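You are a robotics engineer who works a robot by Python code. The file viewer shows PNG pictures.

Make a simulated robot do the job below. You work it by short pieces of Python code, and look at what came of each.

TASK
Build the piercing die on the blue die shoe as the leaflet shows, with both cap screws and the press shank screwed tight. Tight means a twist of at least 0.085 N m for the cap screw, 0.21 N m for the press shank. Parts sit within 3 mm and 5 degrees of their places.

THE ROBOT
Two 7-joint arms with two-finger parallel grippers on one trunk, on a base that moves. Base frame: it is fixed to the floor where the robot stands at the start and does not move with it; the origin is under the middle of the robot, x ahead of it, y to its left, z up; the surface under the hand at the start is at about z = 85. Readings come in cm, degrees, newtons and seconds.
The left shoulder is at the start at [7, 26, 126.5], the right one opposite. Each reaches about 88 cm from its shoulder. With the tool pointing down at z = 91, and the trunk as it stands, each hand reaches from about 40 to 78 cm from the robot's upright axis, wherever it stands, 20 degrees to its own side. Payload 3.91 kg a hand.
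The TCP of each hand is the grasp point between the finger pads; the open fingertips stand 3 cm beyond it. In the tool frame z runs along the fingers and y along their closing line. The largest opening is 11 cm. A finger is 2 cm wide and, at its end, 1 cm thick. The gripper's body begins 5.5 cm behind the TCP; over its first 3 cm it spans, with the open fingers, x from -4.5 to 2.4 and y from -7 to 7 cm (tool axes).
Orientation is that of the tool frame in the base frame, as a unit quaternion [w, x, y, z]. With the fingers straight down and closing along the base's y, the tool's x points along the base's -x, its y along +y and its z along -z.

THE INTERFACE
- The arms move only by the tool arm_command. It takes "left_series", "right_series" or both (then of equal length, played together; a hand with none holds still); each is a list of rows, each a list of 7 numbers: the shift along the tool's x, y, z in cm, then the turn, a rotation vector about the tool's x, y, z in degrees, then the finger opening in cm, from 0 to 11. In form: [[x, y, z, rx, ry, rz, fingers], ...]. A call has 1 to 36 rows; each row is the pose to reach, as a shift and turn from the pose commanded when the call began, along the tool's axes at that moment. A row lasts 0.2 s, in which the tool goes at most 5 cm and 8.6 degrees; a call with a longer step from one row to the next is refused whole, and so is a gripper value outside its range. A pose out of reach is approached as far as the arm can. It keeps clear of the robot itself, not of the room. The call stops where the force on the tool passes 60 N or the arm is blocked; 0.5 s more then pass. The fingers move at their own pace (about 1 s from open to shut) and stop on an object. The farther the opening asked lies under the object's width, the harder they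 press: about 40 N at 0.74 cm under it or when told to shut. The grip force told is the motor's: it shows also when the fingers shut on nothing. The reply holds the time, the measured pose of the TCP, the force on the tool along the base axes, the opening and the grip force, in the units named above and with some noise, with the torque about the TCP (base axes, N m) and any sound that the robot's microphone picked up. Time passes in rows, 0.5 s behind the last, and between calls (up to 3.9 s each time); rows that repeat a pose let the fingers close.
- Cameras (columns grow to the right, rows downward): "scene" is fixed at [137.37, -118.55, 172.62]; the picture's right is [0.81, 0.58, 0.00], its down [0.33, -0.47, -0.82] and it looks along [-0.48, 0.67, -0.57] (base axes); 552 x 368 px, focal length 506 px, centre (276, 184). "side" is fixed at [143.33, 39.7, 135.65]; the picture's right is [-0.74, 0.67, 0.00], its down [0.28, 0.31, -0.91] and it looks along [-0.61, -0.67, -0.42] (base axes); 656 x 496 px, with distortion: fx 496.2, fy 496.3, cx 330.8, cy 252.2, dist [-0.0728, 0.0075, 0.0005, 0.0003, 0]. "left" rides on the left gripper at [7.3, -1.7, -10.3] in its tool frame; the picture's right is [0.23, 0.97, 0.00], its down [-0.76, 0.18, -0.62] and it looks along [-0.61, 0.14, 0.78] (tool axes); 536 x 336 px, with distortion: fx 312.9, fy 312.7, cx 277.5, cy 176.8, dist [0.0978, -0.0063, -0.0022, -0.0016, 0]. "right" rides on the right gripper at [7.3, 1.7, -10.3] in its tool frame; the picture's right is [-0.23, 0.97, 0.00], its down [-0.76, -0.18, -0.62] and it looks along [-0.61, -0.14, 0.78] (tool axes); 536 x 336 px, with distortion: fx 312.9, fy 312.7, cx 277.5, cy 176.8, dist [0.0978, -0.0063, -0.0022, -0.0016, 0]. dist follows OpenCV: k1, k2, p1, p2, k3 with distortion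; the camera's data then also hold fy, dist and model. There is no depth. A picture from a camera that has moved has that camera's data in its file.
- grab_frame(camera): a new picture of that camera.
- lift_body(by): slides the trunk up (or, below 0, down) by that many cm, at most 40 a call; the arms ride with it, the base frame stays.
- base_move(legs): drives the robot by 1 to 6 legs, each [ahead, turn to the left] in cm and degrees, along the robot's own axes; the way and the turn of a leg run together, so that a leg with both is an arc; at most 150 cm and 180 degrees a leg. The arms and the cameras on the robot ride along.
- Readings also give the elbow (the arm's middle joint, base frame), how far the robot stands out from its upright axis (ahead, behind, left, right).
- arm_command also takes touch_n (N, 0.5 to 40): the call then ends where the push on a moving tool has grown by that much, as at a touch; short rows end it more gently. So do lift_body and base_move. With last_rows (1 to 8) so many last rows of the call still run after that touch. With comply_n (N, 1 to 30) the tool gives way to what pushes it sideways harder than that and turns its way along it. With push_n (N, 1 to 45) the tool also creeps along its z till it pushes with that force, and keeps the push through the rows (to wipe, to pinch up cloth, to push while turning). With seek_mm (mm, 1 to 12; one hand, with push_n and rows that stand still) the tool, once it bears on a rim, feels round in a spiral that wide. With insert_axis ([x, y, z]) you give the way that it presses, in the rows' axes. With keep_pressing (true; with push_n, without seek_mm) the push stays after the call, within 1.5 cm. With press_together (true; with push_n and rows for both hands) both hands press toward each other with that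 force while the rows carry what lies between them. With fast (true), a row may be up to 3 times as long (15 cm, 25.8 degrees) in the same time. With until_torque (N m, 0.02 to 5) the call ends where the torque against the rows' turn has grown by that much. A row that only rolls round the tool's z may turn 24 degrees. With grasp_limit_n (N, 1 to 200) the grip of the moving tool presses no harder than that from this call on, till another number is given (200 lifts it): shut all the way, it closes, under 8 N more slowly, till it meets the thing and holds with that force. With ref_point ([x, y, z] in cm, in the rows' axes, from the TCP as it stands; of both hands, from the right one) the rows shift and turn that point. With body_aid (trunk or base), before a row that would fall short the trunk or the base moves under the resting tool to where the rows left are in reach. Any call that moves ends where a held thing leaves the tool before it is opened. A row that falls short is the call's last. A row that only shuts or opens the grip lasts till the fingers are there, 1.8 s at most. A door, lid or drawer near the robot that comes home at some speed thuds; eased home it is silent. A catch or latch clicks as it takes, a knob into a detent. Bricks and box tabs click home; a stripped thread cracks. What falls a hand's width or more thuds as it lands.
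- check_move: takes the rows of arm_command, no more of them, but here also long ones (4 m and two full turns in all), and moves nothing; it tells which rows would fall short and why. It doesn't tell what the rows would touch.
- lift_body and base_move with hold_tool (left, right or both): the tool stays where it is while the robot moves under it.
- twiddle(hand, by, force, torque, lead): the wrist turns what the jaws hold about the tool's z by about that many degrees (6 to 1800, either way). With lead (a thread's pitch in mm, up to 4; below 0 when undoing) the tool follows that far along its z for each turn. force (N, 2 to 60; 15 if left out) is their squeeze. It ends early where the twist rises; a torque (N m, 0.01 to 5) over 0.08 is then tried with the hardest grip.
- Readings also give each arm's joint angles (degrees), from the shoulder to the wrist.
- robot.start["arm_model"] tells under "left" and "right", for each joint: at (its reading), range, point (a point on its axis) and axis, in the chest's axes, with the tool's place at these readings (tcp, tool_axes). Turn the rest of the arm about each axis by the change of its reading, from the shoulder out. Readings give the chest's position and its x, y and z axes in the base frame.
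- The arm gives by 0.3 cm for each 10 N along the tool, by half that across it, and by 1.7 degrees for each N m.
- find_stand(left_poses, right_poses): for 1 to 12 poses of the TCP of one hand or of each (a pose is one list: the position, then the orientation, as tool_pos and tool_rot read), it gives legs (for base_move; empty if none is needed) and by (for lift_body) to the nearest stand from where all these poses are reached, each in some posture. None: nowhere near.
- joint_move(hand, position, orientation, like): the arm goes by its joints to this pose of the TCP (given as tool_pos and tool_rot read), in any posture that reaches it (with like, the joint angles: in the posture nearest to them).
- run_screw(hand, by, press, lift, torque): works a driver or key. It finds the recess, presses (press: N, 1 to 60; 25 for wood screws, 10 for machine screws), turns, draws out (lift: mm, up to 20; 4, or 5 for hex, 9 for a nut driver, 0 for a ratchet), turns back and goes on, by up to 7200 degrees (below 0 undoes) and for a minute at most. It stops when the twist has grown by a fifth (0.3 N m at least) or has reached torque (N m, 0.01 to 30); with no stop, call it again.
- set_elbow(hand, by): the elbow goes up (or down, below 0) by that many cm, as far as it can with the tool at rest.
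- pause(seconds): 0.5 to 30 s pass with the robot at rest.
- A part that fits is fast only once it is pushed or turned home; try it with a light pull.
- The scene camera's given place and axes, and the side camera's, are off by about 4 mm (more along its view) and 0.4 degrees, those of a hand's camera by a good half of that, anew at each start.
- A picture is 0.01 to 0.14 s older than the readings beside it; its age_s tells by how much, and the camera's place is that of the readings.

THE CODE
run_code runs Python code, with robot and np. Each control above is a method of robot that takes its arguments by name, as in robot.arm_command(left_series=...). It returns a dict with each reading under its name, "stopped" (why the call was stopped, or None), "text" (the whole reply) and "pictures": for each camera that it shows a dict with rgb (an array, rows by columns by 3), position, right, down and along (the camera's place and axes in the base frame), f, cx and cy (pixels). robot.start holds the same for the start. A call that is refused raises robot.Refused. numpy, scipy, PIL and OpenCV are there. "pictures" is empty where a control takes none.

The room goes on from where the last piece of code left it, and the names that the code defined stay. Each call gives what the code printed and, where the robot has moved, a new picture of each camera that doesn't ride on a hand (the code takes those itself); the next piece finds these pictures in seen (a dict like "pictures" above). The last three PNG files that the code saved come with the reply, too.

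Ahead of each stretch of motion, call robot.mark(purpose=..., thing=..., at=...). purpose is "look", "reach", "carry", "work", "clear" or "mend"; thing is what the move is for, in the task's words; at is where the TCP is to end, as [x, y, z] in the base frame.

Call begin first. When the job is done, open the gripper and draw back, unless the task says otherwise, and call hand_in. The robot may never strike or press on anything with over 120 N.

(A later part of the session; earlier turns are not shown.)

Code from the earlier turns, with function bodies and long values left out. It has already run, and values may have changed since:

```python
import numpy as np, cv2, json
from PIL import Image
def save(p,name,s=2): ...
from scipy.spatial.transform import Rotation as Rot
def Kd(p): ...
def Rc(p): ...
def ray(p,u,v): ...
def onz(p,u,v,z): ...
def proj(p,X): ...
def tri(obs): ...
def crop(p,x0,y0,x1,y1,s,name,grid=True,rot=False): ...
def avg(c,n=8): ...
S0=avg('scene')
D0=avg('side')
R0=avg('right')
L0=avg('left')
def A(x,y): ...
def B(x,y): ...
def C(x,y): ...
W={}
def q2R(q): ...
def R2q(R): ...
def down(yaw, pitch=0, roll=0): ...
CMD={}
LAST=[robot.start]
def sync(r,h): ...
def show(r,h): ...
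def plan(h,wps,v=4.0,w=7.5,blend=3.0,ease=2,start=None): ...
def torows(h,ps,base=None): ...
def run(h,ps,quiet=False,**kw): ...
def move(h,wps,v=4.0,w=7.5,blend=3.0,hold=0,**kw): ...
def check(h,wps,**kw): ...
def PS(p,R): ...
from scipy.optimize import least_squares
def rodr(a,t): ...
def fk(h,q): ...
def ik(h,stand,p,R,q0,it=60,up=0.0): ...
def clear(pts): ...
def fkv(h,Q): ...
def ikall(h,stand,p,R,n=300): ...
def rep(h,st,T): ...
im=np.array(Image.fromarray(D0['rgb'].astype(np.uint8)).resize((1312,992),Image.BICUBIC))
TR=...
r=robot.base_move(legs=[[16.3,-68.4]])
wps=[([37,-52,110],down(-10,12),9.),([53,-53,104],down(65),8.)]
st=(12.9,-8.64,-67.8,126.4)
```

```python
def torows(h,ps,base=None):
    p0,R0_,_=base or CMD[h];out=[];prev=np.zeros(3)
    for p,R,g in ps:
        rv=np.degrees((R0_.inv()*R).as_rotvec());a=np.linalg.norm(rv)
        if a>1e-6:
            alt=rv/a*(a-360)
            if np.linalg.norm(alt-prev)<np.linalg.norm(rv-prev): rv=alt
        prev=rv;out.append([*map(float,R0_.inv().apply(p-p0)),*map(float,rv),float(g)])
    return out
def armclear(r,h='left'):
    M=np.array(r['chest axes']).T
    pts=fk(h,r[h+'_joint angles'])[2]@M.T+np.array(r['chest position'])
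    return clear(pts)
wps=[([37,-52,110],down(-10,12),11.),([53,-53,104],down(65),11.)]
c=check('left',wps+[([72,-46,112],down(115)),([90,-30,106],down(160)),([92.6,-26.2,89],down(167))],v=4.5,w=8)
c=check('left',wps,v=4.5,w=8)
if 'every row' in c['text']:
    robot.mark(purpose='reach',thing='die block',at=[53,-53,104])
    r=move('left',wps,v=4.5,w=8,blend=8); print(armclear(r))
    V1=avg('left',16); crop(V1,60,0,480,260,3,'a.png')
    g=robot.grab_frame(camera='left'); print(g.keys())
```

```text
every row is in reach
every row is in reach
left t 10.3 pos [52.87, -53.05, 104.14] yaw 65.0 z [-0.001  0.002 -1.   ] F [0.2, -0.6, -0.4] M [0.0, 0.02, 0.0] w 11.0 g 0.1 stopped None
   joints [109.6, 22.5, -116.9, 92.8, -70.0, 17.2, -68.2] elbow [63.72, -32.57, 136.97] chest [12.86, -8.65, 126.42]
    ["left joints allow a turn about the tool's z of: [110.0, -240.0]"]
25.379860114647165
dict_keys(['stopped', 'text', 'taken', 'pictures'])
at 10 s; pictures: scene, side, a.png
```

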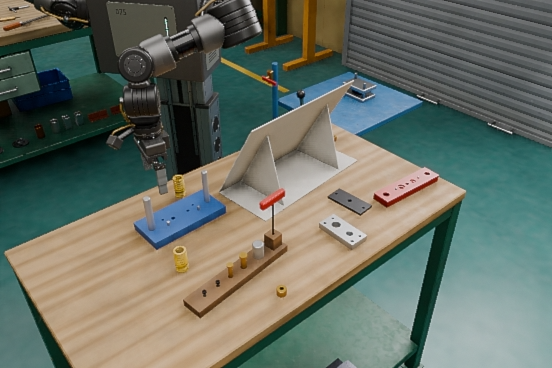

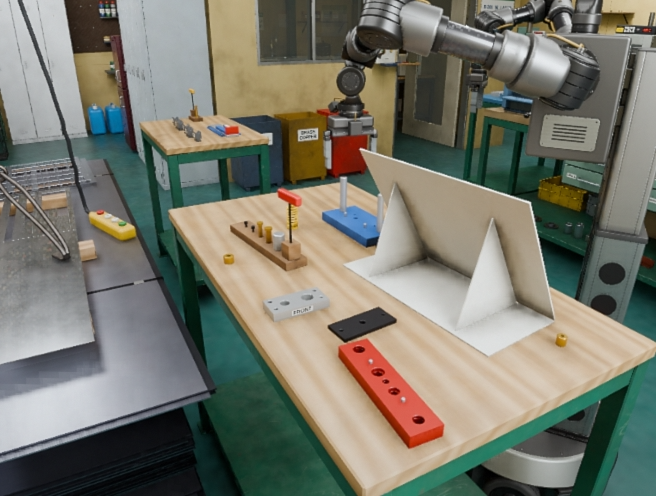

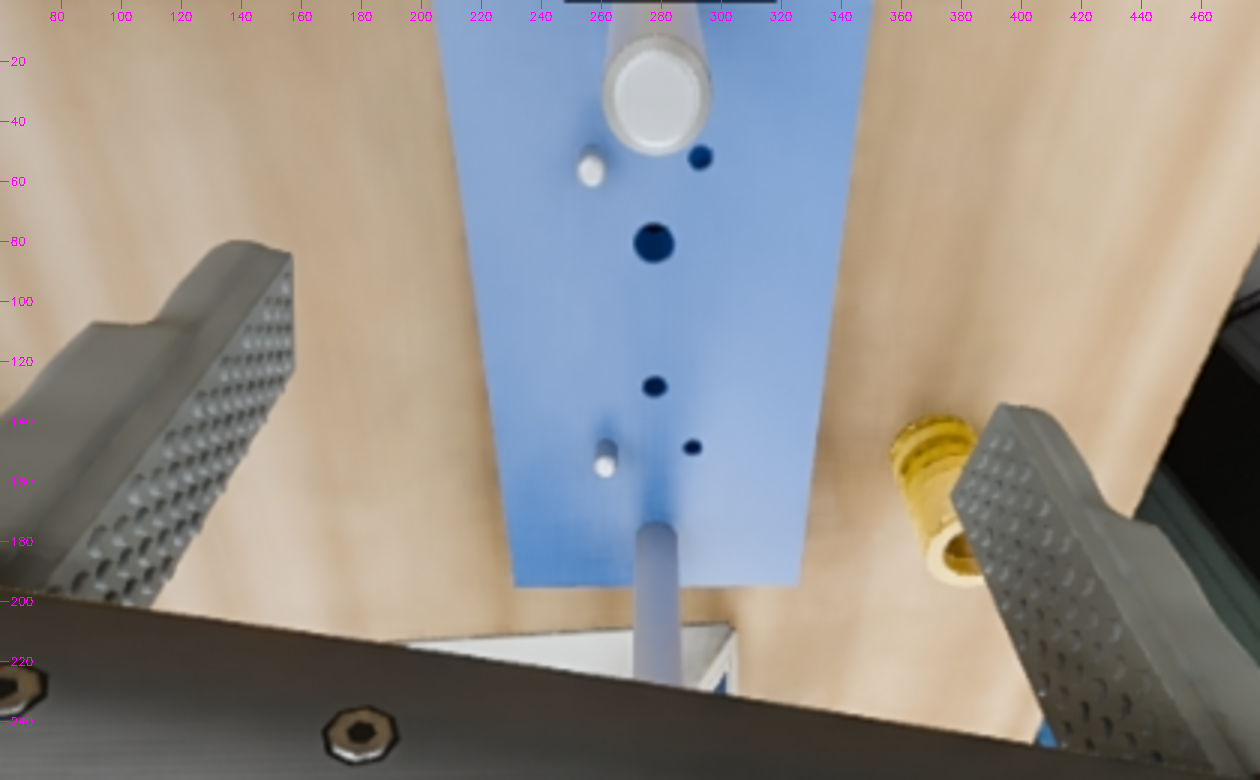

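```python
print(list(LAST[0]['pictures'].keys()))
ps=[robot.grab_frame(camera='left')['pictures']['left'] for i in range(8)]
print(np.array([p['position'] for p in ps]),np.array([p['along'] for p in ps]))
def blob(p,u,v,r,dark=True,ch=None,frac=.5,dbg=False):
    a=np.asarray(p['rgb'],np.float32); g=a.mean(2) if ch is None else (a@np.array(ch,np.float32))
    s=8;R_=int(r*1.7+3);x0=int(round(u))-R_;y0=int(round(v))-R_
    gp=cv2.copyMakeBorder(g,60,60,60,60,cv2.BORDER_REPLICATE)
    w=cv2.resize(gp[y0+60:y0+60+2*R_+1,x0+60:x0+60+2*R_+1],None,fx=s,fy=s,interpolation=cv2.INTER_CUBIC)
    if not dark: w=-w
    yy,xx=np.mgrid[:w.shape[0],:w.shape[1]];cu=(u-x0+.5)*s-.5;cv=(v-y0+.5)*s-.5;d=np.hypot(xx-cu,yy-cv)/s
    lo=np.median(w[d<r*.55]);hi=np.median(w[(d>r*1.25+1)&(d<r*1.6+2.5)])
    m=(w<lo+(hi-lo)*frac).astype(np.uint8)
    cs,_=cv2.findContours(m,cv2.RETR_EXTERNAL,cv2.CHAIN_APPROX_NONE)
    c=max(cs,key=lambda c:cv2.pointPolygonTest(c,(cu,cv),True))
    c=c[:,0,:].astype(float); return np.c_[(c[:,0]+.5)/s-.5+x0,(c[:,1]+.5)/s-.5+y0]
def rays(p,uv):
    K,d=Kd(p)
    x=cv2.undistortPointsIter(np.array(uv,float).reshape(-1,1,2),K,d,None,None,(3,50,1e-9))[:,0]
    return np.c_[x,np.ones(len(x))]@Rc(p).T
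def onzs(p,uv,z):
    w=rays(p,uv);o=np.array(p['position']);return o+w*((z-o[2])/w[:,2])[:,None]
def circfit(X):
    A=np.c_[2*X[:,:2],np.ones(len(X))];s=np.linalg.lstsq(A,(X[:,:2]**2).sum(1),rcond=None)[0]
    r=np.sqrt(s[2]+s[0]**2+s[1]**2);return s[:2],r,np.std(np.linalg.norm(X[:,:2]-s[:2],axis=1))
def hole(p,u,v,r,z,**kw):
    c,rad,sd=circfit(onzs(p,blob(p,u,v,r,**kw),z));px=proj(p,[*c,z])[0]
    return px,np.r_[c,z],2*rad,sd
OBS={}
for nm,p,L in [('V1',V1,{'scrR':(293,52,4),'bigR':(277.5,80.5,6.5),'smL':(277.7,128.3,3.7),'scrL':(290.5,148.6,3)}),('R0',R0,{'scrR':(296.3,145.7,2.3),'bigR':(314.8,153.7,4.3),'smL':(352.3,153,3),'scrL':(373.1,144,2.4)})]:
    for k,(u,v,r) in L.items():
        px,X,d,sd=hole(p,u,v,r,87.7);OBS[nm,k]=px;print(nm,k,px,X,'d %.2f sd %.3f'%(d,sd))
for nm,p,L in [('V1',V1,{'dowR':(256.7,56.7,4),'dowL':(261.3,155,3.2)}),('R0',R0,{'dowR':(296.2,169.7,2.3),'dowL':(371.2,167.8,2.5)})]:
    for k,(u,v,r) in L.items():
        px,X,d,sd=hole(p,u,v,r,88.7,dark=False,ch=[1,0,0],frac=.3);OBS[nm,k]=px;print(nm,k,px,X,'d %.2f sd %.3f'%(d,sd))
OBS['V1','postR']=np.array([60+657/3-.5,95/3-.5]);OBS['R0','postR']=np.array([220+215/5-.5,30+897/5-.5])
for k in ['scrR','bigR','smL','scrL','dowR','dowL','postR']: print(k,tri([(V1,*OBS['V1',k]),(R0,*OBS['R0',k])]))
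```

```text
[]
[[ 51.42 -60.37 114.5 ]
 [ 51.42 -60.37 114.5 ]
 [ 51.42 -60.37 114.5 ]
 [ 51.42 -60.37 114.5 ]
 [ 51.42 -60.37 114.5 ]
 [ 51.42 -60.37 114.5 ]
 [ 51.42 -60.37 114.5 ]
 [ 51.42 -60.37 114.5 ]] [[ 0.127  0.611 -0.781]
 [ 0.127  0.611 -0.781]
 [ 0.127  0.611 -0.781]
 [ 0.127  0.611 -0.781]
 [ 0.127  0.611 -0.781]
 [ 0.127  0.611 -0.781]
 [ 0.127  0.611 -0.781]
 [ 0.127  0.611 -0.781]]
V1 scrR [293.037  52.165] [ 51.837 -51.963  87.7  ] d 0.62 sd 0.008
V1 bigR [277.541  80.622] [ 53.569 -49.923  87.7  ] d 1.14 sd 0.009
V1 smL [277.782 128.479] [ 54.52  -45.295  87.7  ] d 0.73 sd 0.010
V1 scrL [290.37  148.711] [ 53.744 -42.733  87.7  ] d 0.58 sd 0.009
R0 scrR [296.303 145.757] [ 51.486 -52.069  87.7  ] d 0.59 sd 0.013
R0 bigR [314.738 153.862] [ 53.23  -50.006  87.7  ] d 1.15 sd 0.010
R0 smL [352.272 153.089] [ 54.205 -45.352  87.7  ] d 0.77 sd 0.010
R0 scrL [373.044 144.151] [ 53.448 -42.763  87.7  ] d 0.60 sd 0.014
V1 dowR [256.422  57.074] [ 54.748 -52.51   88.7  ] d 0.61 sd 0.016
V1 dowL [261.095 155.487] [ 56.667 -43.2    88.7  ] d 0.58 sd 0.027
R0 dowR [296.288 170.014] [ 54.489 -52.697  88.7  ] d 0.57 sd 0.016
R0 dowL [371.178 168.629] [ 56.448 -43.338  88.7  ] d 0.58 sd 0.012
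scrR (array([ 51.773, -51.987,  87.396]), [0.133, 0.133])
bigR (array([ 53.527, -49.917,  87.404]), [0.12, 0.12])
smL (array([ 54.495, -45.239,  87.422]), [0.102, 0.102])
scrL (array([ 53.72 , -42.638,  87.42 ]), [0.087, 0.087])
dowR (array([ 54.685, -52.6  ,  88.582]), [0.141, 0.141])
dowL (array([ 56.623, -43.242,  88.605]), [0.102, 0.102])
postR (array([ 52.193, -56.191,  97.365]), [0.071, 0.071])
at 10 s; pictures: none, as the robot has not moved
```

```python
print(np.array([[*robot.grab_frame(camera='left')['pictures']['left']['position']] for i in range(2)]))
g=robot.grab_frame(camera='left');print(g['text'],g['taken'],{k:v for k,v in g['pictures']['left'].items() if k!='rgb'})
c=robot.check_move(left_series=[[0,0,0,0,0,0,11]]);print(c.keys())
print(LAST[0]['left_tool_rot'],LAST[0]['left_tool_pos'])
M=np.array(LAST[0]['chest axes']).T
print(M@fk('left',LAST[0]['left_joint angles'])[0]+LAST[0]['chest position'])
print(np.std([np.asarray(p['rgb'],float) for p in ps],0).mean())
```

```text
[[ 51.42 -60.37 114.5 ]
 [ 51.42 -60.37 114.5 ]]
taken  {'position': array([ 51.42, -60.37, 114.5 ]), 'right': array([-0.979,  0.206,  0.002]), 'down': array([0.162, 0.764, 0.624]), 'along': array([ 0.127,  0.611, -0.781]), 'f': 312.9, 'cx': 277.5, 'cy': 176.8, 'fy': 312.7, 'dist': array([ 0.098, -0.006, -0.002, -0.002,  0.   ]), 'model': 'radial', 'age_s': 0.04}
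dict_keys(['stopped', 'text', 'every row is in reach', 'pictures'])
[0.0, -0.537, 0.843, 0.001] [52.87, -53.05, 104.14]
[ 52.967 -52.988 104.099]
4.612331112300854
at 10 s; pictures: scene, side
```

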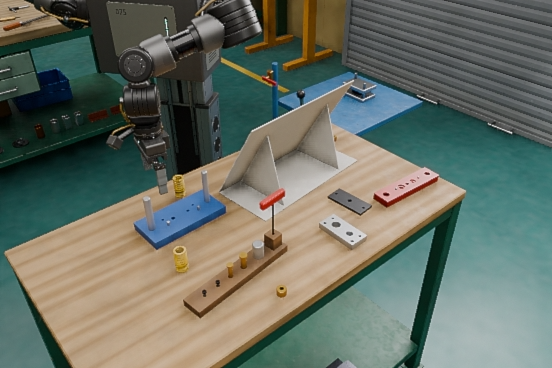

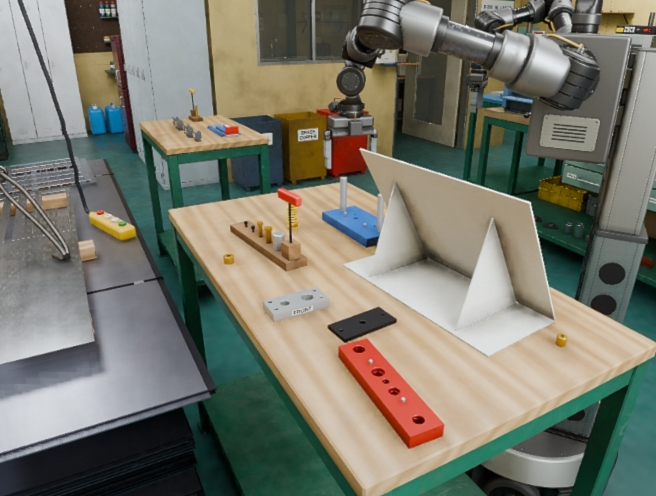

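```python
a_,b_=np.radians(13.12),np.radians(38.55)
MR0=np.array([[np.sin(a_),np.cos(a_),0],[-np.cos(b_)*np.cos(a_),np.cos(b_)*np.sin(a_),-np.sin(b_)],[-np.sin(b_)*np.cos(a_),np.sin(b_)*np.sin(a_),np.cos(b_)]]).T
MP0=np.array([7.305,-1.70,-10.3]); CAL=np.zeros(6)
CH=[]
def est(r,p):
    R=Rot.from_matrix(Rc(p)@MR0.T); a=np.array(r['left_tool_pos']); b=np.array(p['position'])-R.apply(MP0)
    c=np.array(r['chest axes']).T@fk('left',r['left_joint angles'])[0]+np.array(r['chest position'])
    return (a+b+c)/3,R,np.array([a,b,c])
def setcam(p,cal=None):
    cal=CAL if cal is None else cal
    R=p['tR'].as_matrix();M=R@MR0@Rot.from_rotvec(np.radians(cal[3:])).as_matrix()
    p.update(position=p['tp']+R@(MP0+cal[:3]),right=M[:,0],down=M[:,1],along=M[:,2]);return p
def snap(n=16,r=None):
    p=avg('left',n);p['tp'],p['tR'],e=est(r or LAST[0],p);p['raw']=e
    print('tool',p['tp'],'spread',e.std(0),'cmd',CMD['left'][0],'rot err',np.degrees((p['tR']*CMD['left'][1].inv()).as_rotvec()))
    return setcam(p)
V1=snap()
def fakecam(tp,R):
    p=dict(L0);p['tp']=np.array(tp,float);p['tR']=R;return setcam(p)
f=fakecam([95.3,-26.8,97],down(167))
print(proj(f,[W['die h1'],W['die h2'],W['die h3'],W['die h4']]))
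wps=[([62,-51,110],down(90)),([83,-40,110],down(135)),([95.3,-26.8,97],down(167))]
c=check('left',wps,blend=6)
if 'every row' in c['text']:
    robot.mark(purpose='reach',thing='die block',at=[95.3,-26.8,97])
    r=move('left',wps,blend=6); print(armclear(r))
    V2=snap(); crop(V2,60,0,480,260,3,'a.png')
```

```text
tool [ 52.93  -53.018 104.149] spread [0.043 0.026 0.046] cmd [ 53. -53. 104.] rot err [0.089 0.069 0.001]
[[274.199 171.463]
 [238.128 164.303]
 [310.521  49.268]
 [262.371  36.848]]
every row is in reach
left t 14.2 pos [95.46, -26.74, 97.16] yaw 167.1 z [-0.    -0.004 -1.   ] F [0.4, -0.6, -0.3] M [-0.01, 0.0, 0.0] w 11.0 g 0.1 stopped None
   joints [105.0, 59.9, -135.2, 52.2, -67.9, 25.3, -40.8] elbow [76.77, -12.18, 129.5] chest [12.84, -8.51, 126.24]
    ["left joints allow a turn about the tool's z of: [130.0, -220.0]"]
17.313816346879225
tool [ 95.492 -26.782  97.051] spread [0.023 0.042 0.077] cmd [ 95.3 -26.8  97. ] rot err [-0.172 -0.067  0.114]
at 14 s; pictures: scene, side, a.png
```

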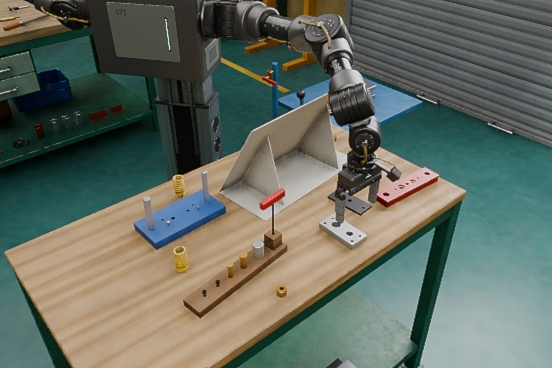

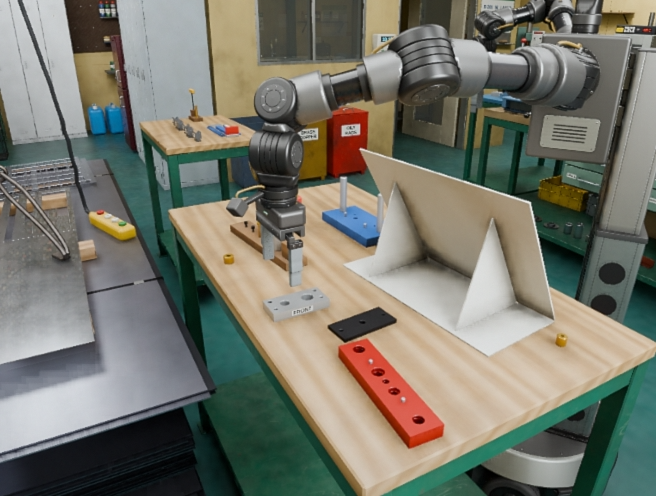

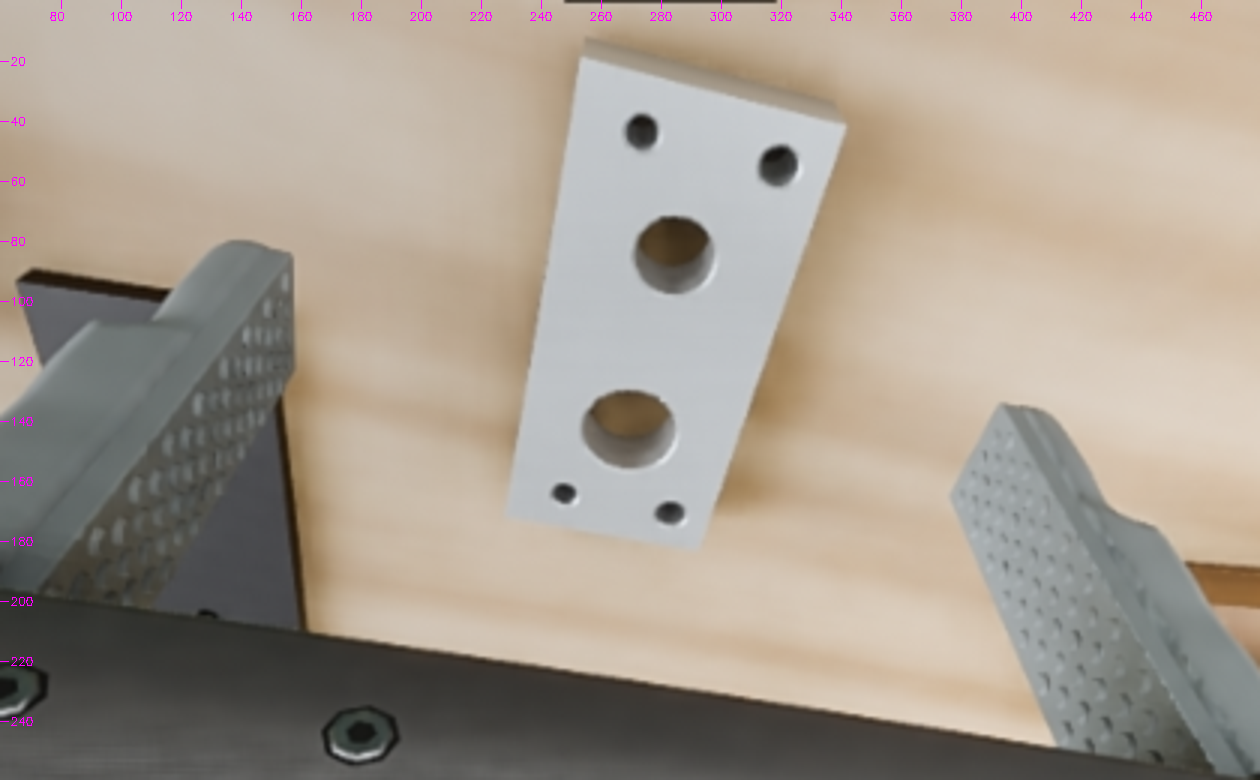

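```python
VIEWS={'S0':S0,'D0':D0,'R0':R0,'V1':V1,'V2':V2}
CAMOF={'S0':'scene','D0':'side','R0':'right'}
def addfixed(k,name):
    for p,u,v in pts_[k]: OBS['S0' if p is S0 else 'D0',name]=np.array([u,v])
pts_={
'postR':[A(667,88),B(188,342)],'postL':[A(852,175),B(590,155)],'dowR':[A(677,264),B(338,503)],'dowL':[A(774,320),B(548,396)],
'shoeBR':[A(561,262),B(254,652)],'shoeBL':[A(783,398),B(741,396)],'shoeFR':[A(724,229),B(97,512)],
'bigR':[A(727,290),B(371,476)],'scrR':[A(724,273),B(299,488)],'smL':[B(476,425)],'scrL':[B(510,384)],
'dbig':[A(486,686),C(290,596)],'dsm':[A(374,715),C(396,668)],'dh1':[A(523,653),C(199,583)],'dh2':[A(556,683),C(263,547)],'dh3':[A(299,710),C(417,728)],'dh4':[A(330,746),C(479,688)],
'blc':[A(762,810),C(398,404)],'blh1':[A(866,773),C(290,348)],'blh2':[A(655,850),C(508,461)],
'redR':[A(745,946),C(689,354)],'redL':[A(1043,1299),C(1017,188)],'redc':[A(879,1106),C(857,270)],
's1':[A(180,311),B(590,989)],'s2':[A(215,333),B(684,920)],'pS':[A(250,313),B(769,802)],'pL':[A(293,338),B(862,734)],'shank':[A(344,370),B(967,657)],'keyblk':[A(404,412),B(1072,590)],'b1':[A(94,478),B(1132,968)]}
for k in pts_: addfixed(k,k)
for k,(u,v,r) in {'dh4':(273.7,43.5,5.5),'dh3':(319,54.5,6.5),'dh2':(247.7,164,3.6),'dh1':(283,170.5,4.3)}.items():
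    px,X,d,sd=hole(V2,u,v,r,87.05,frac=.7);OBS['V2',k]=px;print(k,px,X,'d %.2f sd %.3f'%(d,sd))
for k,(u,v,r) in {'dsm':(284.5,84.5,13),'dbig':(269.3,142.5,14)}.items():
    px,X,d,sd=hole(V2,u,v,r,87.05,frac=.85);OBS['V2',k]=px;print(k,px,X,'d %.2f sd %.3f'%(d,sd))
def V3x(x,y): return np.array([60+x/3-.5,y/3-.5])
OBS['V1','shoeBL']=V3x(513,586);OBS['V1','shoeFL']=V3x(799,583);OBS['R0','shoeFR']=np.array([220+117/5-.5,30+434/5-.5]);OBS['R0','shoeBR']=np.array([220+151/5-.5,30+788/5-.5])
dc=[V3x(581,56),V3x(847,125),V3x(698,550),V3x(506,517)]
X=onzs(V2,dc,87.05);print(X,np.linalg.norm(X-np.roll(X,1,0),axis=1),X.mean(0))
crop(V2,120,65,180,135,10,'a.png');crop(V2,360,120,420,190,10,'b.png')
```

```text
dh4 [273.391  43.558] [ 97.231 -26.562  87.05 ] d 0.70 sd 0.008
dh3 [318.804  54.838] [ 96.577 -29.398  87.05 ] d 0.84 sd 0.008
dh2 [247.481 163.934] [ 88.148 -24.439  87.05 ] d 0.67 sd 0.013
dh1 [282.76  170.475] [ 87.496 -27.277  87.05 ] d 0.81 sd 0.011
dsm [283.951  84.76 ] [ 94.678 -27.251  87.05 ] d 1.83 sd 0.014
dbig [268.913 142.785] [ 90.146 -26.183  87.05 ] d 2.41 sd 0.020
[[ 98.582 -25.398  87.05 ]
 [ 97.354 -30.719  87.05 ]
 [ 86.187 -28.088  87.05 ]
 [ 87.345 -22.824  87.05 ]] [11.528  5.461 11.472  5.39 ] [ 92.367 -26.757  87.05 ]
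at 14 s; pictures: a.png, b.png
```

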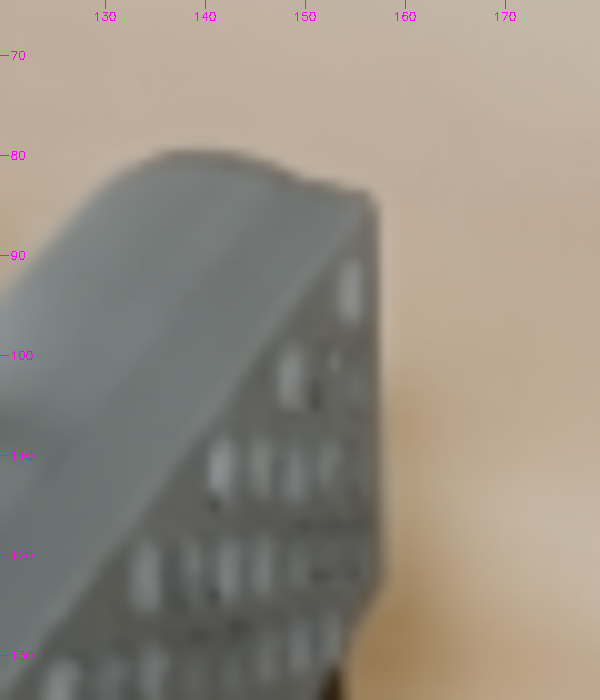

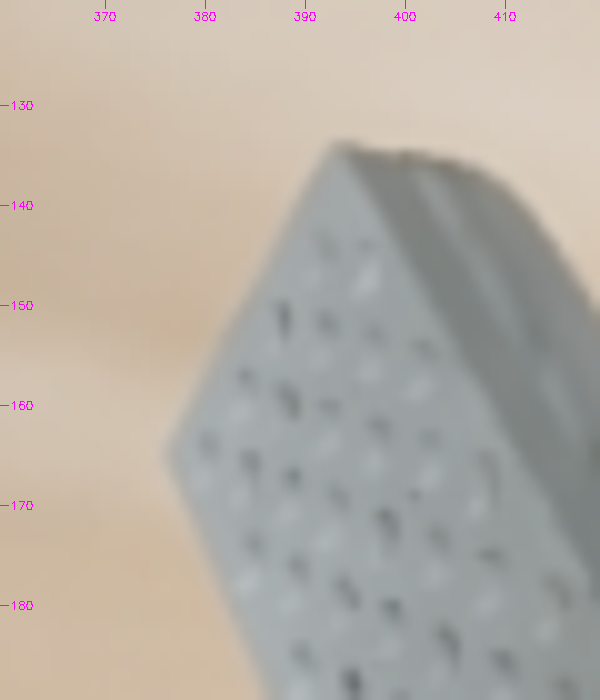

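```python
TIP=np.array([[157.2,83.8],[157.8,122.8],[393,133.3],[376,165]])
f0=fakecam([0,0,0],Rot.identity())
print('nominal tips',onzs(f0,TIP,3.0))
def fproj(p,X):
    Xc=(np.atleast_2d(X)-p['position'])@np.array([p['right'],p['down'],p['along']]).T
    x=Xc[:,0]/Xc[:,2];y=Xc[:,1]/Xc[:,2];k1,k2,p1,p2,k3=p.get('dist',np.zeros(5));r2=x*x+y*y;s=1+k1*r2+k2*r2*r2
    return np.c_[p['f']*(x*s+2*p1*x*y+p2*(r2+2*x*x))+p['cx'],p.get('fy',p['f'])*(y*s+p1*(r2+2*y*y)+2*p2*x*y)+p['cy']]
def pert(p,d):
    q={k:v for k,v in p.items()};M=Rc(p)@Rot.from_rotvec(np.radians(d[3:6])).as_matrix()
    q.update(position=np.array(p['position'])+d[:3],right=M[:,0],down=M[:,1],along=M[:,2]);return q
ZG=[['scrR','bigR','smL','scrL','shoeBR','shoeBL','shoeFR','shoeFL'],['dbig','dsm','dh1','dh2','dh3','dh4'],['blc','blh1','blh2'],['redR','redL','redc'],['dowR','dowL'],['postR','postL']]
PT={};SIG={}
def BA(verbose=True):
    global CAL,ADJ
    vs=list(VIEWS);names=sorted({k for v,k in OBS})
    for k in names:
        if k not in PT:
            o=[(VIEWS[v],*OBS[v,kk]) for v,kk in OBS if kk==k]
            PT[k]=tri(o)[0] if len(o)>1 else onz(*o[0],87.5)
    def unpack(x):
        cal=x[:6];cams={}
        for i,v in enumerate(vs):
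            d=x[10+6*i:16+6*i];p=VIEWS[v]
            if v in CAMOF: cams[v]=pert(p,d[:6])
            else:
                q=dict(p);q['tp']=p['tp']+d[:3];q['tR']=Rot.from_rotvec(np.radians(d[3:]))*p['tR'];cams[v]=setcam(q,cal)
        X=x[10+6*len(vs):].reshape(-1,3);return cal,cams,dict(zip(names,X))
    byv={v:[k for vv,k in OBS if vv==v] for v in vs}
    def res(x):
        cal,cams,X=unpack(x);R=[cal/np.array([.22]*3+[.25]*3),(x[6:10]-[1,3,0,0])/[.2,.06,.02,.03]]
        for i,v in enumerate(vs):
            d=x[10+6*i:16+6*i]
            R.append(d/(np.array([.45]*3+[.4]*3) if v in('S0','D0') else np.array([.25]*3+[.25]*3) if v=='R0' else np.array([.045]*3+[.04]*3)))
            if byv[v]: R.append(((fproj(cams[v],np.array([X[k] for k in byv[v]]))-np.array([OBS[v,k] for k in byv[v]]))/np.array([[SIG.get((v,k),.3)] for k in byv[v]])).ravel())
        for g in ZG:
            z=np.array([X[k][2] for k in g if k in X])
            if len(z): R.append((z-z.mean())/.01)
        w,zt,ox,oy=x[6:10];f=dict(L0,tp=np.zeros(3),tR=Rot.identity());setcam(f,cal)
        R.append(((fproj(f,np.array([[w+ox,-5.5-oy,zt],[-w+ox,-5.5-oy,zt],[w+ox,5.5+oy,zt],[-w+ox,5.5+oy,zt]]))-TIP)/.5).ravel())
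        return np.concatenate(R)
    x0=np.r_[CAL,1,3,0,0,np.zeros(6*len(vs)),np.concatenate([PT[k] for k in names])]
    s=least_squares(res,x0,loss='soft_l1',f_scale=2.)
    CAL,ADJ,X=unpack(s.x);PT.update(X)
    sd=np.sqrt(np.diag(np.linalg.pinv(s.jac.T@s.jac)))
    print('cal',CAL,'sd',sd[:6],'tip',s.x[6:10],'cost',s.cost,len(s.fun)-len(s.x))
    for i,v in enumerate(vs):
        if v not in CAMOF: setcam(VIEWS[v])
        if verbose:
            e={k:np.linalg.norm(fproj(ADJ[v],X[k])[0]-OBS[v,k]) for k in byv[v]}
            print(v,s.x[10+6*i:16+6*i],{k:round(x,1) for k,x in e.items() if x>.7})
BA()
for k in PT: print(k,PT[k])
X=onzs(ADJ['V2'],dc,PT['dbig'][2]);print(X,np.linalg.norm(X-np.roll(X,1,0),axis=1),X.mean(0))
print('table z',tri([(ADJ['D0'],*A(667,524)[1:]),(ADJ['S0'],*B(1020,498)[1:])]),tri([(ADJ['D0'],*A(320,808)[1:]),(ADJ['S0'],*C(537,716)[1:])]),tri([(ADJ['D0'],*A(783,436)[1:]),(ADJ['S0'],*B(742,438)[1:])]))
```

```text
nominal tips [[ 0.795 -5.503  3.   ]
 [-1.136 -5.509  3.   ]
 [ 0.864  5.536  3.   ]
 [-1.081  5.55   3.   ]]
cal [ 0.056 -0.102  0.     0.156  0.277  0.325] sd [0.061 0.054 0.088 0.191 0.172 0.117] tip [ 0.962  2.974 -0.001  0.008] cost 21.15726824908134 103
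S0 [ 0.099 -0.53   0.069 -0.308 -0.204  0.085] {}
D0 [-0.013 -0.021 -0.575  0.091 -0.136 -0.226] {}
R0 [-0.017 -0.077 -0.408 -0.073  0.357  0.002] {}
V1 [-0.005  0.016 -0.008 -0.005  0.01   0.003] {}
V2 [ 0.005 -0.008  0.023 -0.001  0.004 -0.001] {}
b1 [ 91.292 -53.119  86.569]
bigR [ 53.439 -49.853  87.132]
blc [ 87.236 -13.706  85.59 ]
blh1 [ 82.434 -12.947  85.588]
blh2 [ 91.963 -14.398  85.59 ]
dbig [ 89.978 -26.222  86.54 ]
dh1 [ 87.235 -27.335  86.538]
dh2 [ 87.934 -24.44   86.541]
dh3 [ 96.547 -29.533  86.541]
dh4 [ 97.227 -26.624  86.54 ]
dowL [ 56.579 -43.147  88.281]
dowR [ 54.626 -52.537  88.28 ]
dsm [ 94.609 -27.328  86.54 ]
keyblk [ 81.221 -42.568  90.36 ]
pL [ 79.986 -52.834  90.587]
pS [ 79.52  -57.111  90.545]
postL [ 55.84  -38.947  96.978]
postR [ 52.162 -56.149  96.979]
redL [100.5    10.007  87.   ]
redR [95.063 -6.804 87.   ]
redc [97.792  1.573 86.999]
s1 [ 78.604 -65.078  88.13 ]
s2 [ 79.091 -61.102  88.182]
scrL [ 53.646 -42.543  87.13 ]
scrR [ 51.677 -51.925  87.131]
shank [ 80.617 -47.829  90.663]
shoeBL [ 61.606 -37.716  87.128]
shoeBR [ 56.998 -59.53   87.129]
shoeFL [ 50.741 -35.494  87.13 ]
shoeFR [ 46.271 -57.298  87.128]
smL [ 54.42  -45.157  87.13 ]
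[[ 98.612 -25.432  86.54 ]
 [ 97.335 -30.892  86.54 ]
 [ 85.914 -28.17   86.54 ]
 [ 87.135 -22.786  86.54 ]] [11.778  5.607 11.741  5.521] [ 92.249 -26.82   86.54 ]
table z (array([ 72.651, -34.282,  84.937]), [0.07, 0.07]) (array([ 98.788, -25.259,  85.108]), [0.009, 0.009]) (array([ 61.446, -37.719,  84.924]), [0.019, 0.019])
at 14 s; pictures: none, as the robot has not moved
```

```python
def resync(p):
    CMD['left'][0]=p['tp'].copy();CMD['left'][1]=p['tR']
def grip(w,n=1,**kw):
    p,R,g=CMD['left'];return run('left',[(p,R,w)]*n,**kw)
resync(V2)
G=np.array([92.27,-26.79,88.3]);Rg=down(166.75)
q,e,pts=ik('left',st,G,Rg,LAST[0]['left_joint angles']);print(q,e,clear(pts))
robot.mark(purpose='reach',thing='die block',at=G.tolist())
r=move('left',[(G+[0,0,4],Rg,8.),(G,Rg,7.5)],v=2.5);print(armclear(r))
V3=snap(8)
crop(V3,60,0,480,260,3,'a.png')
```

```text
[  81.594   64.14  -105.41    56.157  -68.656    9.424  -41.144] 5.743400096401673e-14 11.42403486794381
left t 15.9 pos [91.63, -27.34, 89.67] yaw 166.4 z [-0.006 -0.037 -0.999] F [-2.8, -3.8, 25.8] M [-1.05, 0.48, 0.03] w 7.55 g 2.6 stopped None
   joints [92.7, 63.8, -124.6, 61.4, -59.7, 17.2, -33.9] elbow [77.18, -10.27, 125.67] chest [12.43, -8.48, 126.52]
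    ["left joints allow a turn about the tool's z of: [140.0, -220.0]"]
14.183770497280161
tool [ 91.678 -27.401  89.632] spread [0.035 0.047 0.109] cmd [ 92.27 -26.79  88.3 ] rot err [-2.13   0.433 -0.217]
at 16 s; pictures: scene, side, a.png
```

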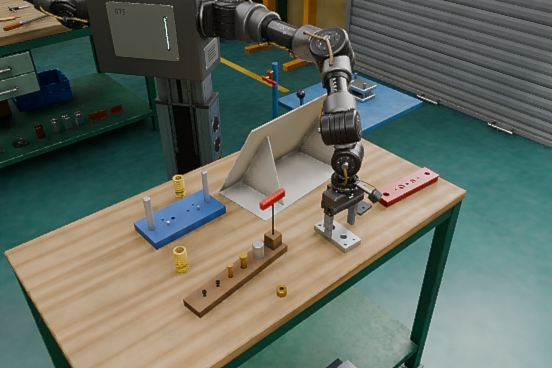

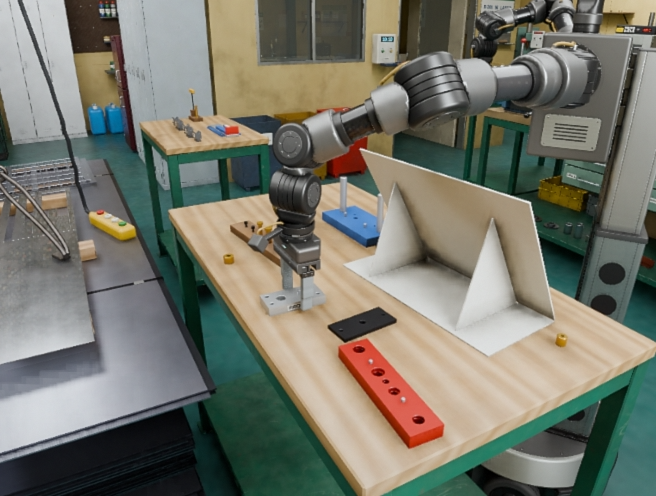

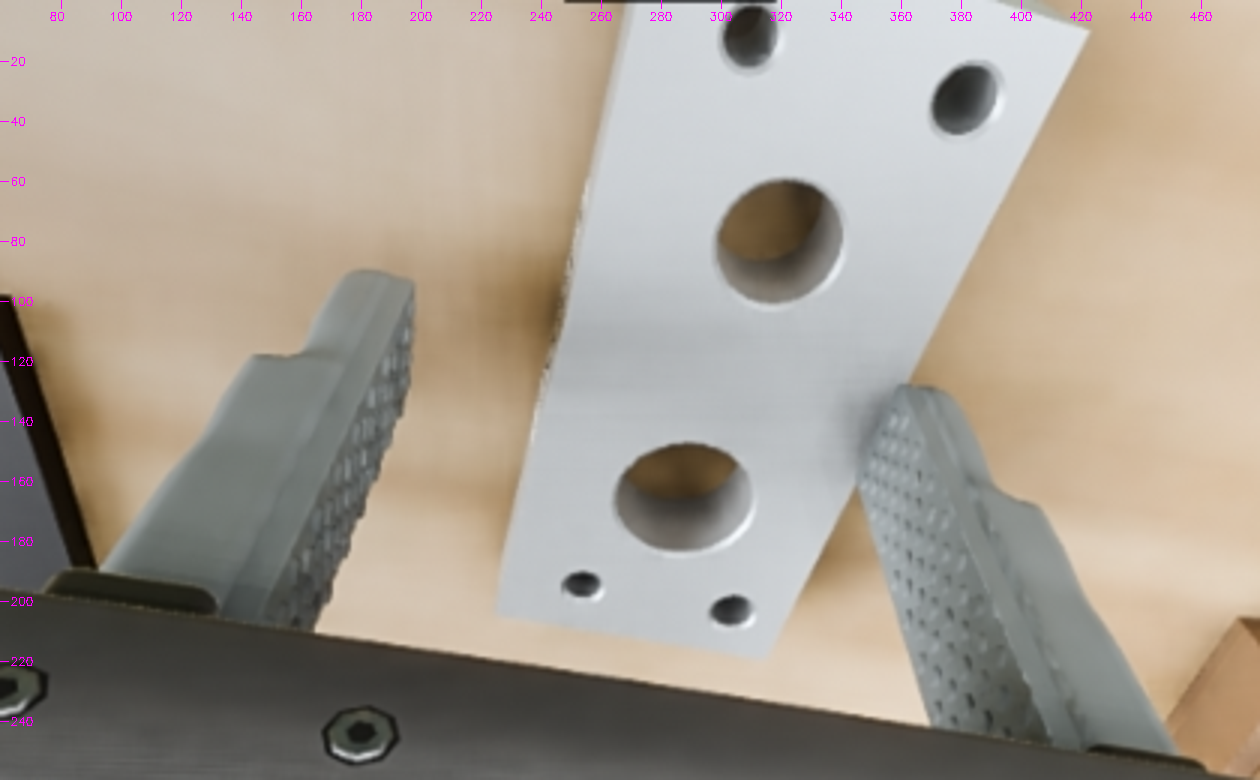

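```python
for k,(u,v,r) in {'dh4':(309.5,11.5,9),'dh3':(381,32,11),'dh2':(253.7,194.3,5),'dh1':(303.5,203,6)}.items():
    px,X,d,sd=hole(V3,u,v,r,86.55,frac=.7);print(k,px,X,'d %.2f sd %.3f'%(d,sd),PT[k])
f0=fakecam([0,0,0],Rot.identity())
T=onzs(f0,[V3x(414,281),V3x(408,385),V3x(903,384),V3x(855,485)],3.0);print(T,V3['tp']+V3['tR'].apply(T))
print(LAST[0]['text'])
D=avg('side');S=avg('scene')
crop(D,240,220,400,345,7,'a.png');crop(S,300,170,400,260,9,'b.png')
```

```text
dh4 [306.119   6.307] [ 96.737 -28.631  86.55 ] d 0.92 sd 0.132 [ 97.227 -26.624  86.54 ]
dh3 [380.638  32.92 ] [ 95.738 -31.642  86.55 ] d 0.85 sd 0.006 [ 96.547 -29.533  86.541]
dh2 [253.295 194.26 ] [ 87.391 -26.108  86.55 ] d 0.69 sd 0.019 [ 87.934 -24.44   86.541]
dh1 [303.042 202.994] [ 86.563 -28.986  86.55 ] d 0.82 sd 0.012 [ 87.235 -27.335  86.538]
[[ 0.925 -3.833  3.   ]
 [-0.843 -3.816  3.   ]
 [ 0.927  3.874  3.   ]
 [-1.107  3.84   3.   ]] [[ 93.447 -24.003  86.49 ]
 [ 91.724 -23.607  86.488]
 [ 91.655 -31.493  86.782]
 [ 89.685 -30.986  86.778]]
clock: 15.9
left_tool_pos: [91.63, -27.34, 89.67]
left_tool_rot: [0.019, 0.993, -0.118, -0.001]
left_force: [-2.8, -3.8, 25.8]
left_moment: [-1.05, 0.48, 0.03]
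left_width: 7.55
left_grip_force: 2.6
left_joint angles: [92.7, 63.8, -124.6, 61.4, -59.7, 17.2, -33.9]
left_elbow: [77.18, -10.27, 125.67]
right_tool_pos: [-20.76, -62.32, 110.37]
right_tool_rot: [0.002, 0.557, 0.831, 0.001]
right_force: [0.0, -0.4, -0.1]
right_moment: [-0.03, 0.03, 0.01]
right_width: 11.01
right_grip_force: 0.0
right_joint angles: [-16.7, 118.9, 10.8, 119.7, -68.9, 19.9, 130.5]
right_elbow: [-35.72, -45.17, 143.5]
left joints allow a turn about the tool's z of: [140.0, -220.0]
trunk travel left (down, up): [-77.5, 16.5]
robot x, y, heading: [12.95, -8.63, -67.9]
stands out: [53.1, 28.4, 75.5, 67.6]
chest position: [12.43, -8.48, 126.52]
chest axes: [[0.379, -0.9254, 0.002], [0.9254, 0.379, 0.0031], [-0.0036, 0.0006, 1.0]]
at 16 s; pictures: a.png, b.png
```

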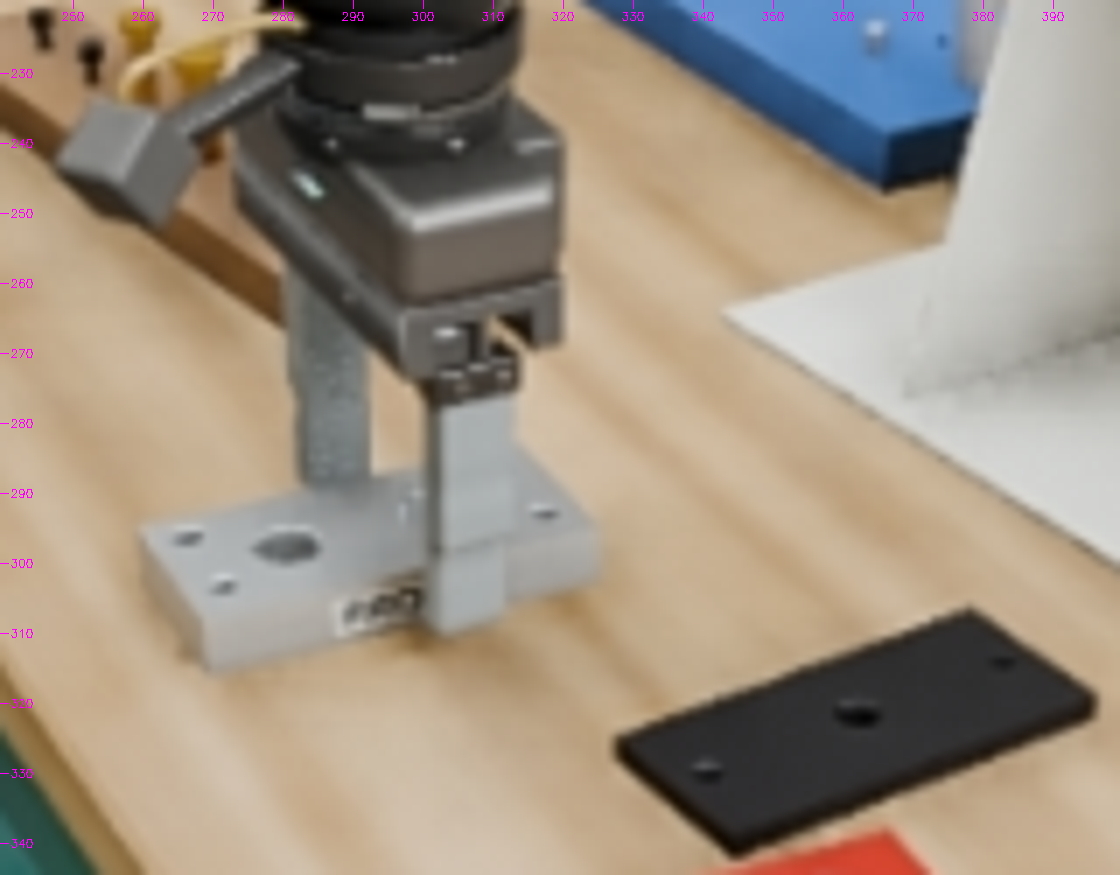

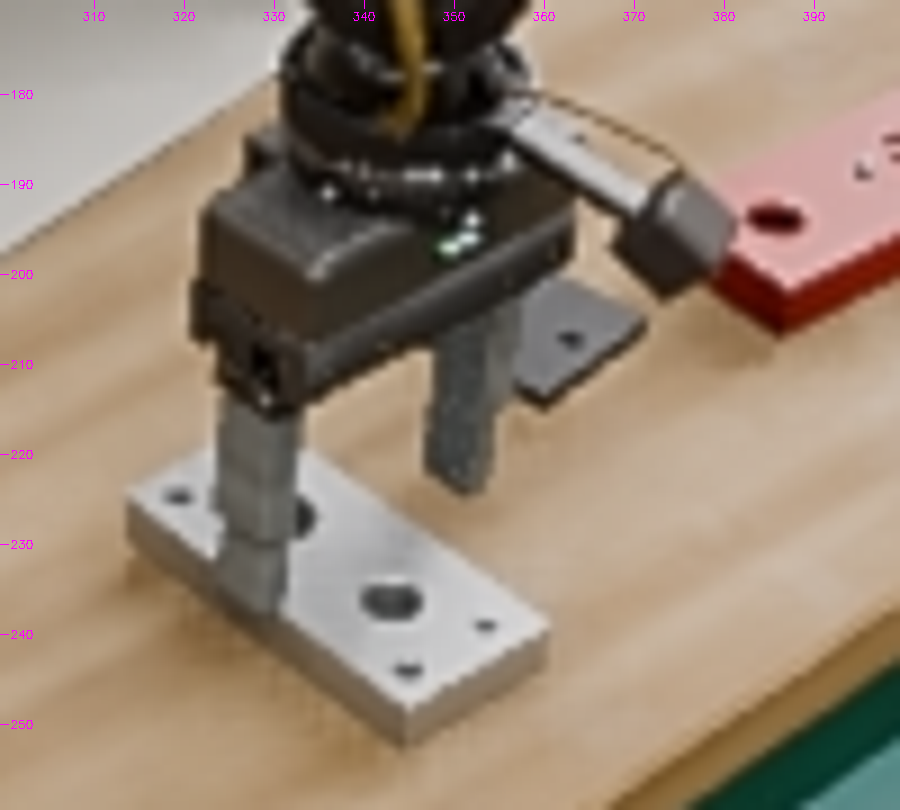

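```python
robot.mark(purpose='mend',thing='die block',at=[91.9,-27.8,91.5])
ps=[(G+[0,0,1.0],Rg,7.5),(G+[0,0,2.0],Rg,7.5),(G+[-.2,-.5,2.8],Rg,9.5),(G+[-.35,-1.,3.0],Rg,9.5)]
r=run('left',ps)
V4=snap(12)
crop(V4,60,0,480,260,3,'a.png')
```

```text
left t 17.2 pos [91.65, -27.81, 91.13] yaw 166.6 z [-0.004  0.    -1.   ] F [0.5, 0.2, 0.0] M [0.04, -0.01, -0.05] w 9.48 g 0.0 stopped None
   joints [95.6, 62.9, -124.9, 62.0, -64.4, 15.9, -33.8] elbow [76.9, -10.85, 126.56] chest [13.01, -8.43, 126.42]
    ["left joints allow a turn about the tool's z of: [140.0, -220.0]"]
tool [ 91.717 -27.73   91.153] spread [0.091 0.12  0.02 ] cmd [ 91.92 -27.79  91.3 ] rot err [-0.056  0.141 -0.24 ]
at 17 s; pictures: scene, side, a.png
```

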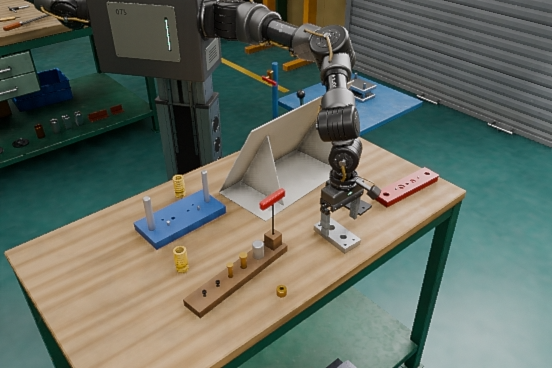

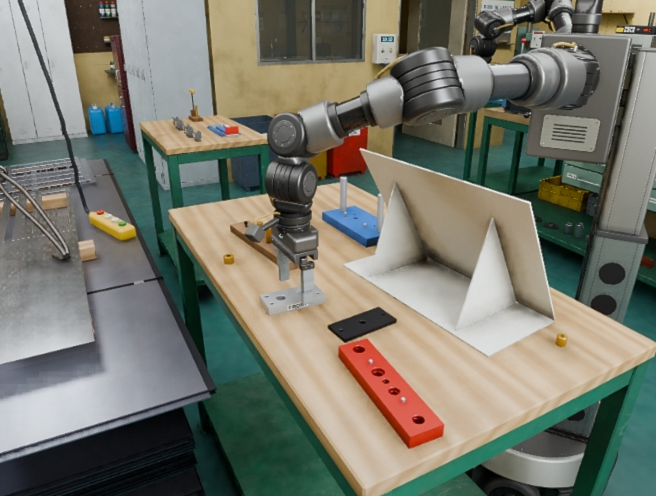

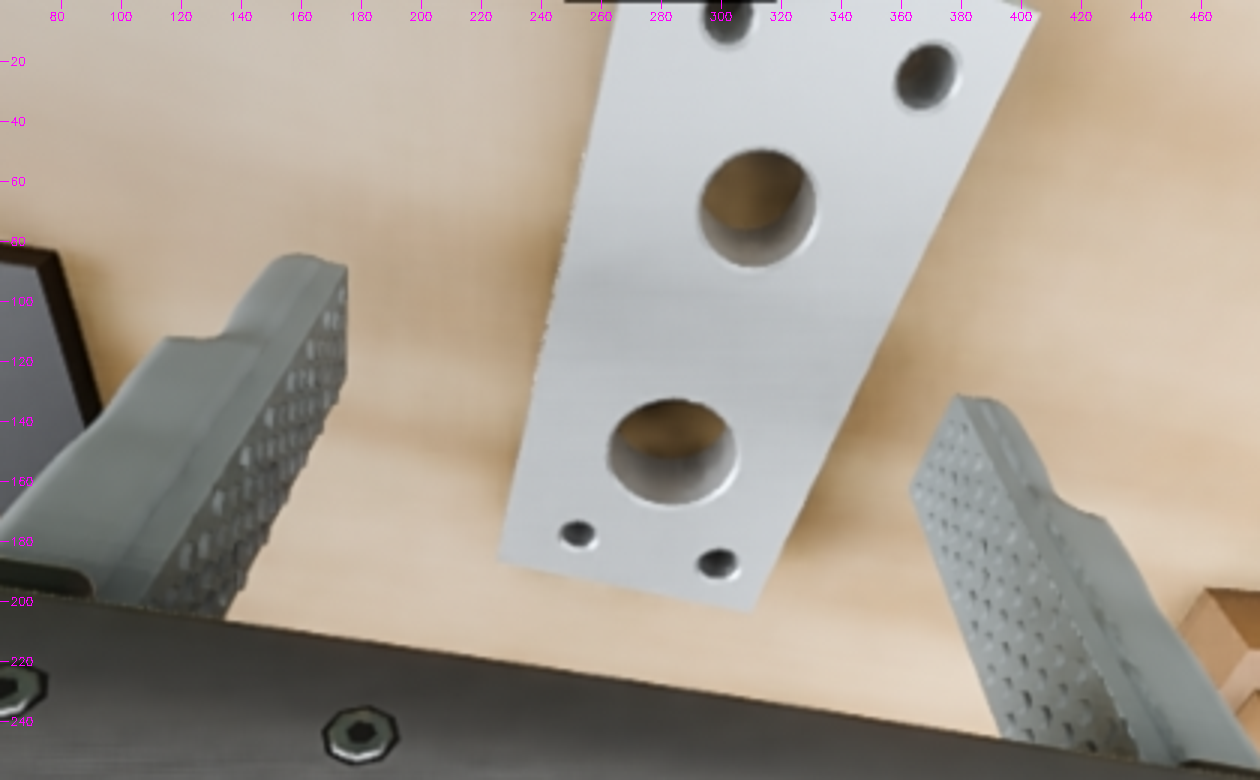

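```python
H={}
for k,(u,v,r) in {'dh3':(368,25,10),'dh2':(252,177.3,4.7),'dh1':(298.7,187.3,5.6)}.items():
    px,X,d,sd=hole(V4,u,v,r,86.55,frac=.7);H[k]=X;print(k,px,X,'d %.2f sd %.3f'%(d,sd))
def rigid(Am,Bm):
    Am=np.array(Am)[:,:2];Bm=np.array(Bm)[:,:2];a=Am-Am.mean(0);b=Bm-Bm.mean(0)
    th=np.arctan2((a[:,0]*b[:,1]-a[:,1]*b[:,0]).sum(),(a*b).sum());Rm=rodr([0,0,1],th)[:2,:2]
    t=Bm.mean(0)-Rm@Am.mean(0);return t,np.degrees(th),np.abs(Am@Rm.T+t-Bm).max()
# part frames: x toward the back, y toward the left, seen from FRONT
DIE={'dh1':(1.7,-4.79),'dh3':(1.7,4.79),'dh2':(-1.3,-4.79),'dh4':(-1.3,4.79),'dbig':(0,-2.39),'dsm':(0,2.39)}
print(rigid([DIE[k] for k in DIE],[PT[k] for k in DIE]))
t,th,e=rigid([DIE[k] for k in H],[H[k] for k in H]);print(t,th,e)
G=np.r_[t,88.4];Rg=down(th-90+360)
CMD['left'][0]=CMD['left'][0]+np.array([-.17,.03,-.1])
robot.mark(purpose='reach',thing='die block',at=G.tolist())
r=move('left',[(G+[0,0,2.2],Rg),(G,Rg)],v=.6,blend=.5,touch_n=6);print(armclear(r))
V5=snap(8);crop(V5,60,0,480,260,3,'a.png')
```

```text
dh3 [367.828  25.316] [ 95.743 -31.676  86.55 ] d 0.86 sd 0.006
dh2 [252.01  177.304] [ 87.449 -26.165  86.55 ] d 0.69 sd 0.015
dh1 [298.52  187.287] [ 86.608 -29.022  86.55 ] d 0.82 sd 0.013
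(array([ 92.285, -26.784]), np.float64(-103.28396446920692), np.float64(0.021599663997530882))
[ 91.662 -28.728] -106.21693226671222 0.043629160702110426
left t 19.1 pos [91.57, -28.84, 88.54] yaw 163.7 z [-0.002  0.002 -1.   ] F [0.0, 0.1, 0.1] M [0.01, 0.01, -0.01] w 9.48 g 0.0 stopped None
   joints [90.9, 60.0, -124.7, 58.4, -60.5, 17.6, -35.7] elbow [76.89, -12.48, 125.05] chest [12.97, -8.48, 126.42]
    ["left joints allow a turn about the tool's z of: [140.0, -220.0]"]
13.381292966118346
tool [ 91.636 -28.814  88.512] spread [0.06  0.022 0.056] cmd [ 91.662 -28.728  88.4  ] rot err [ 0.115  0.168 -0.11 ]
at 19 s; pictures: scene, side, a.png
```

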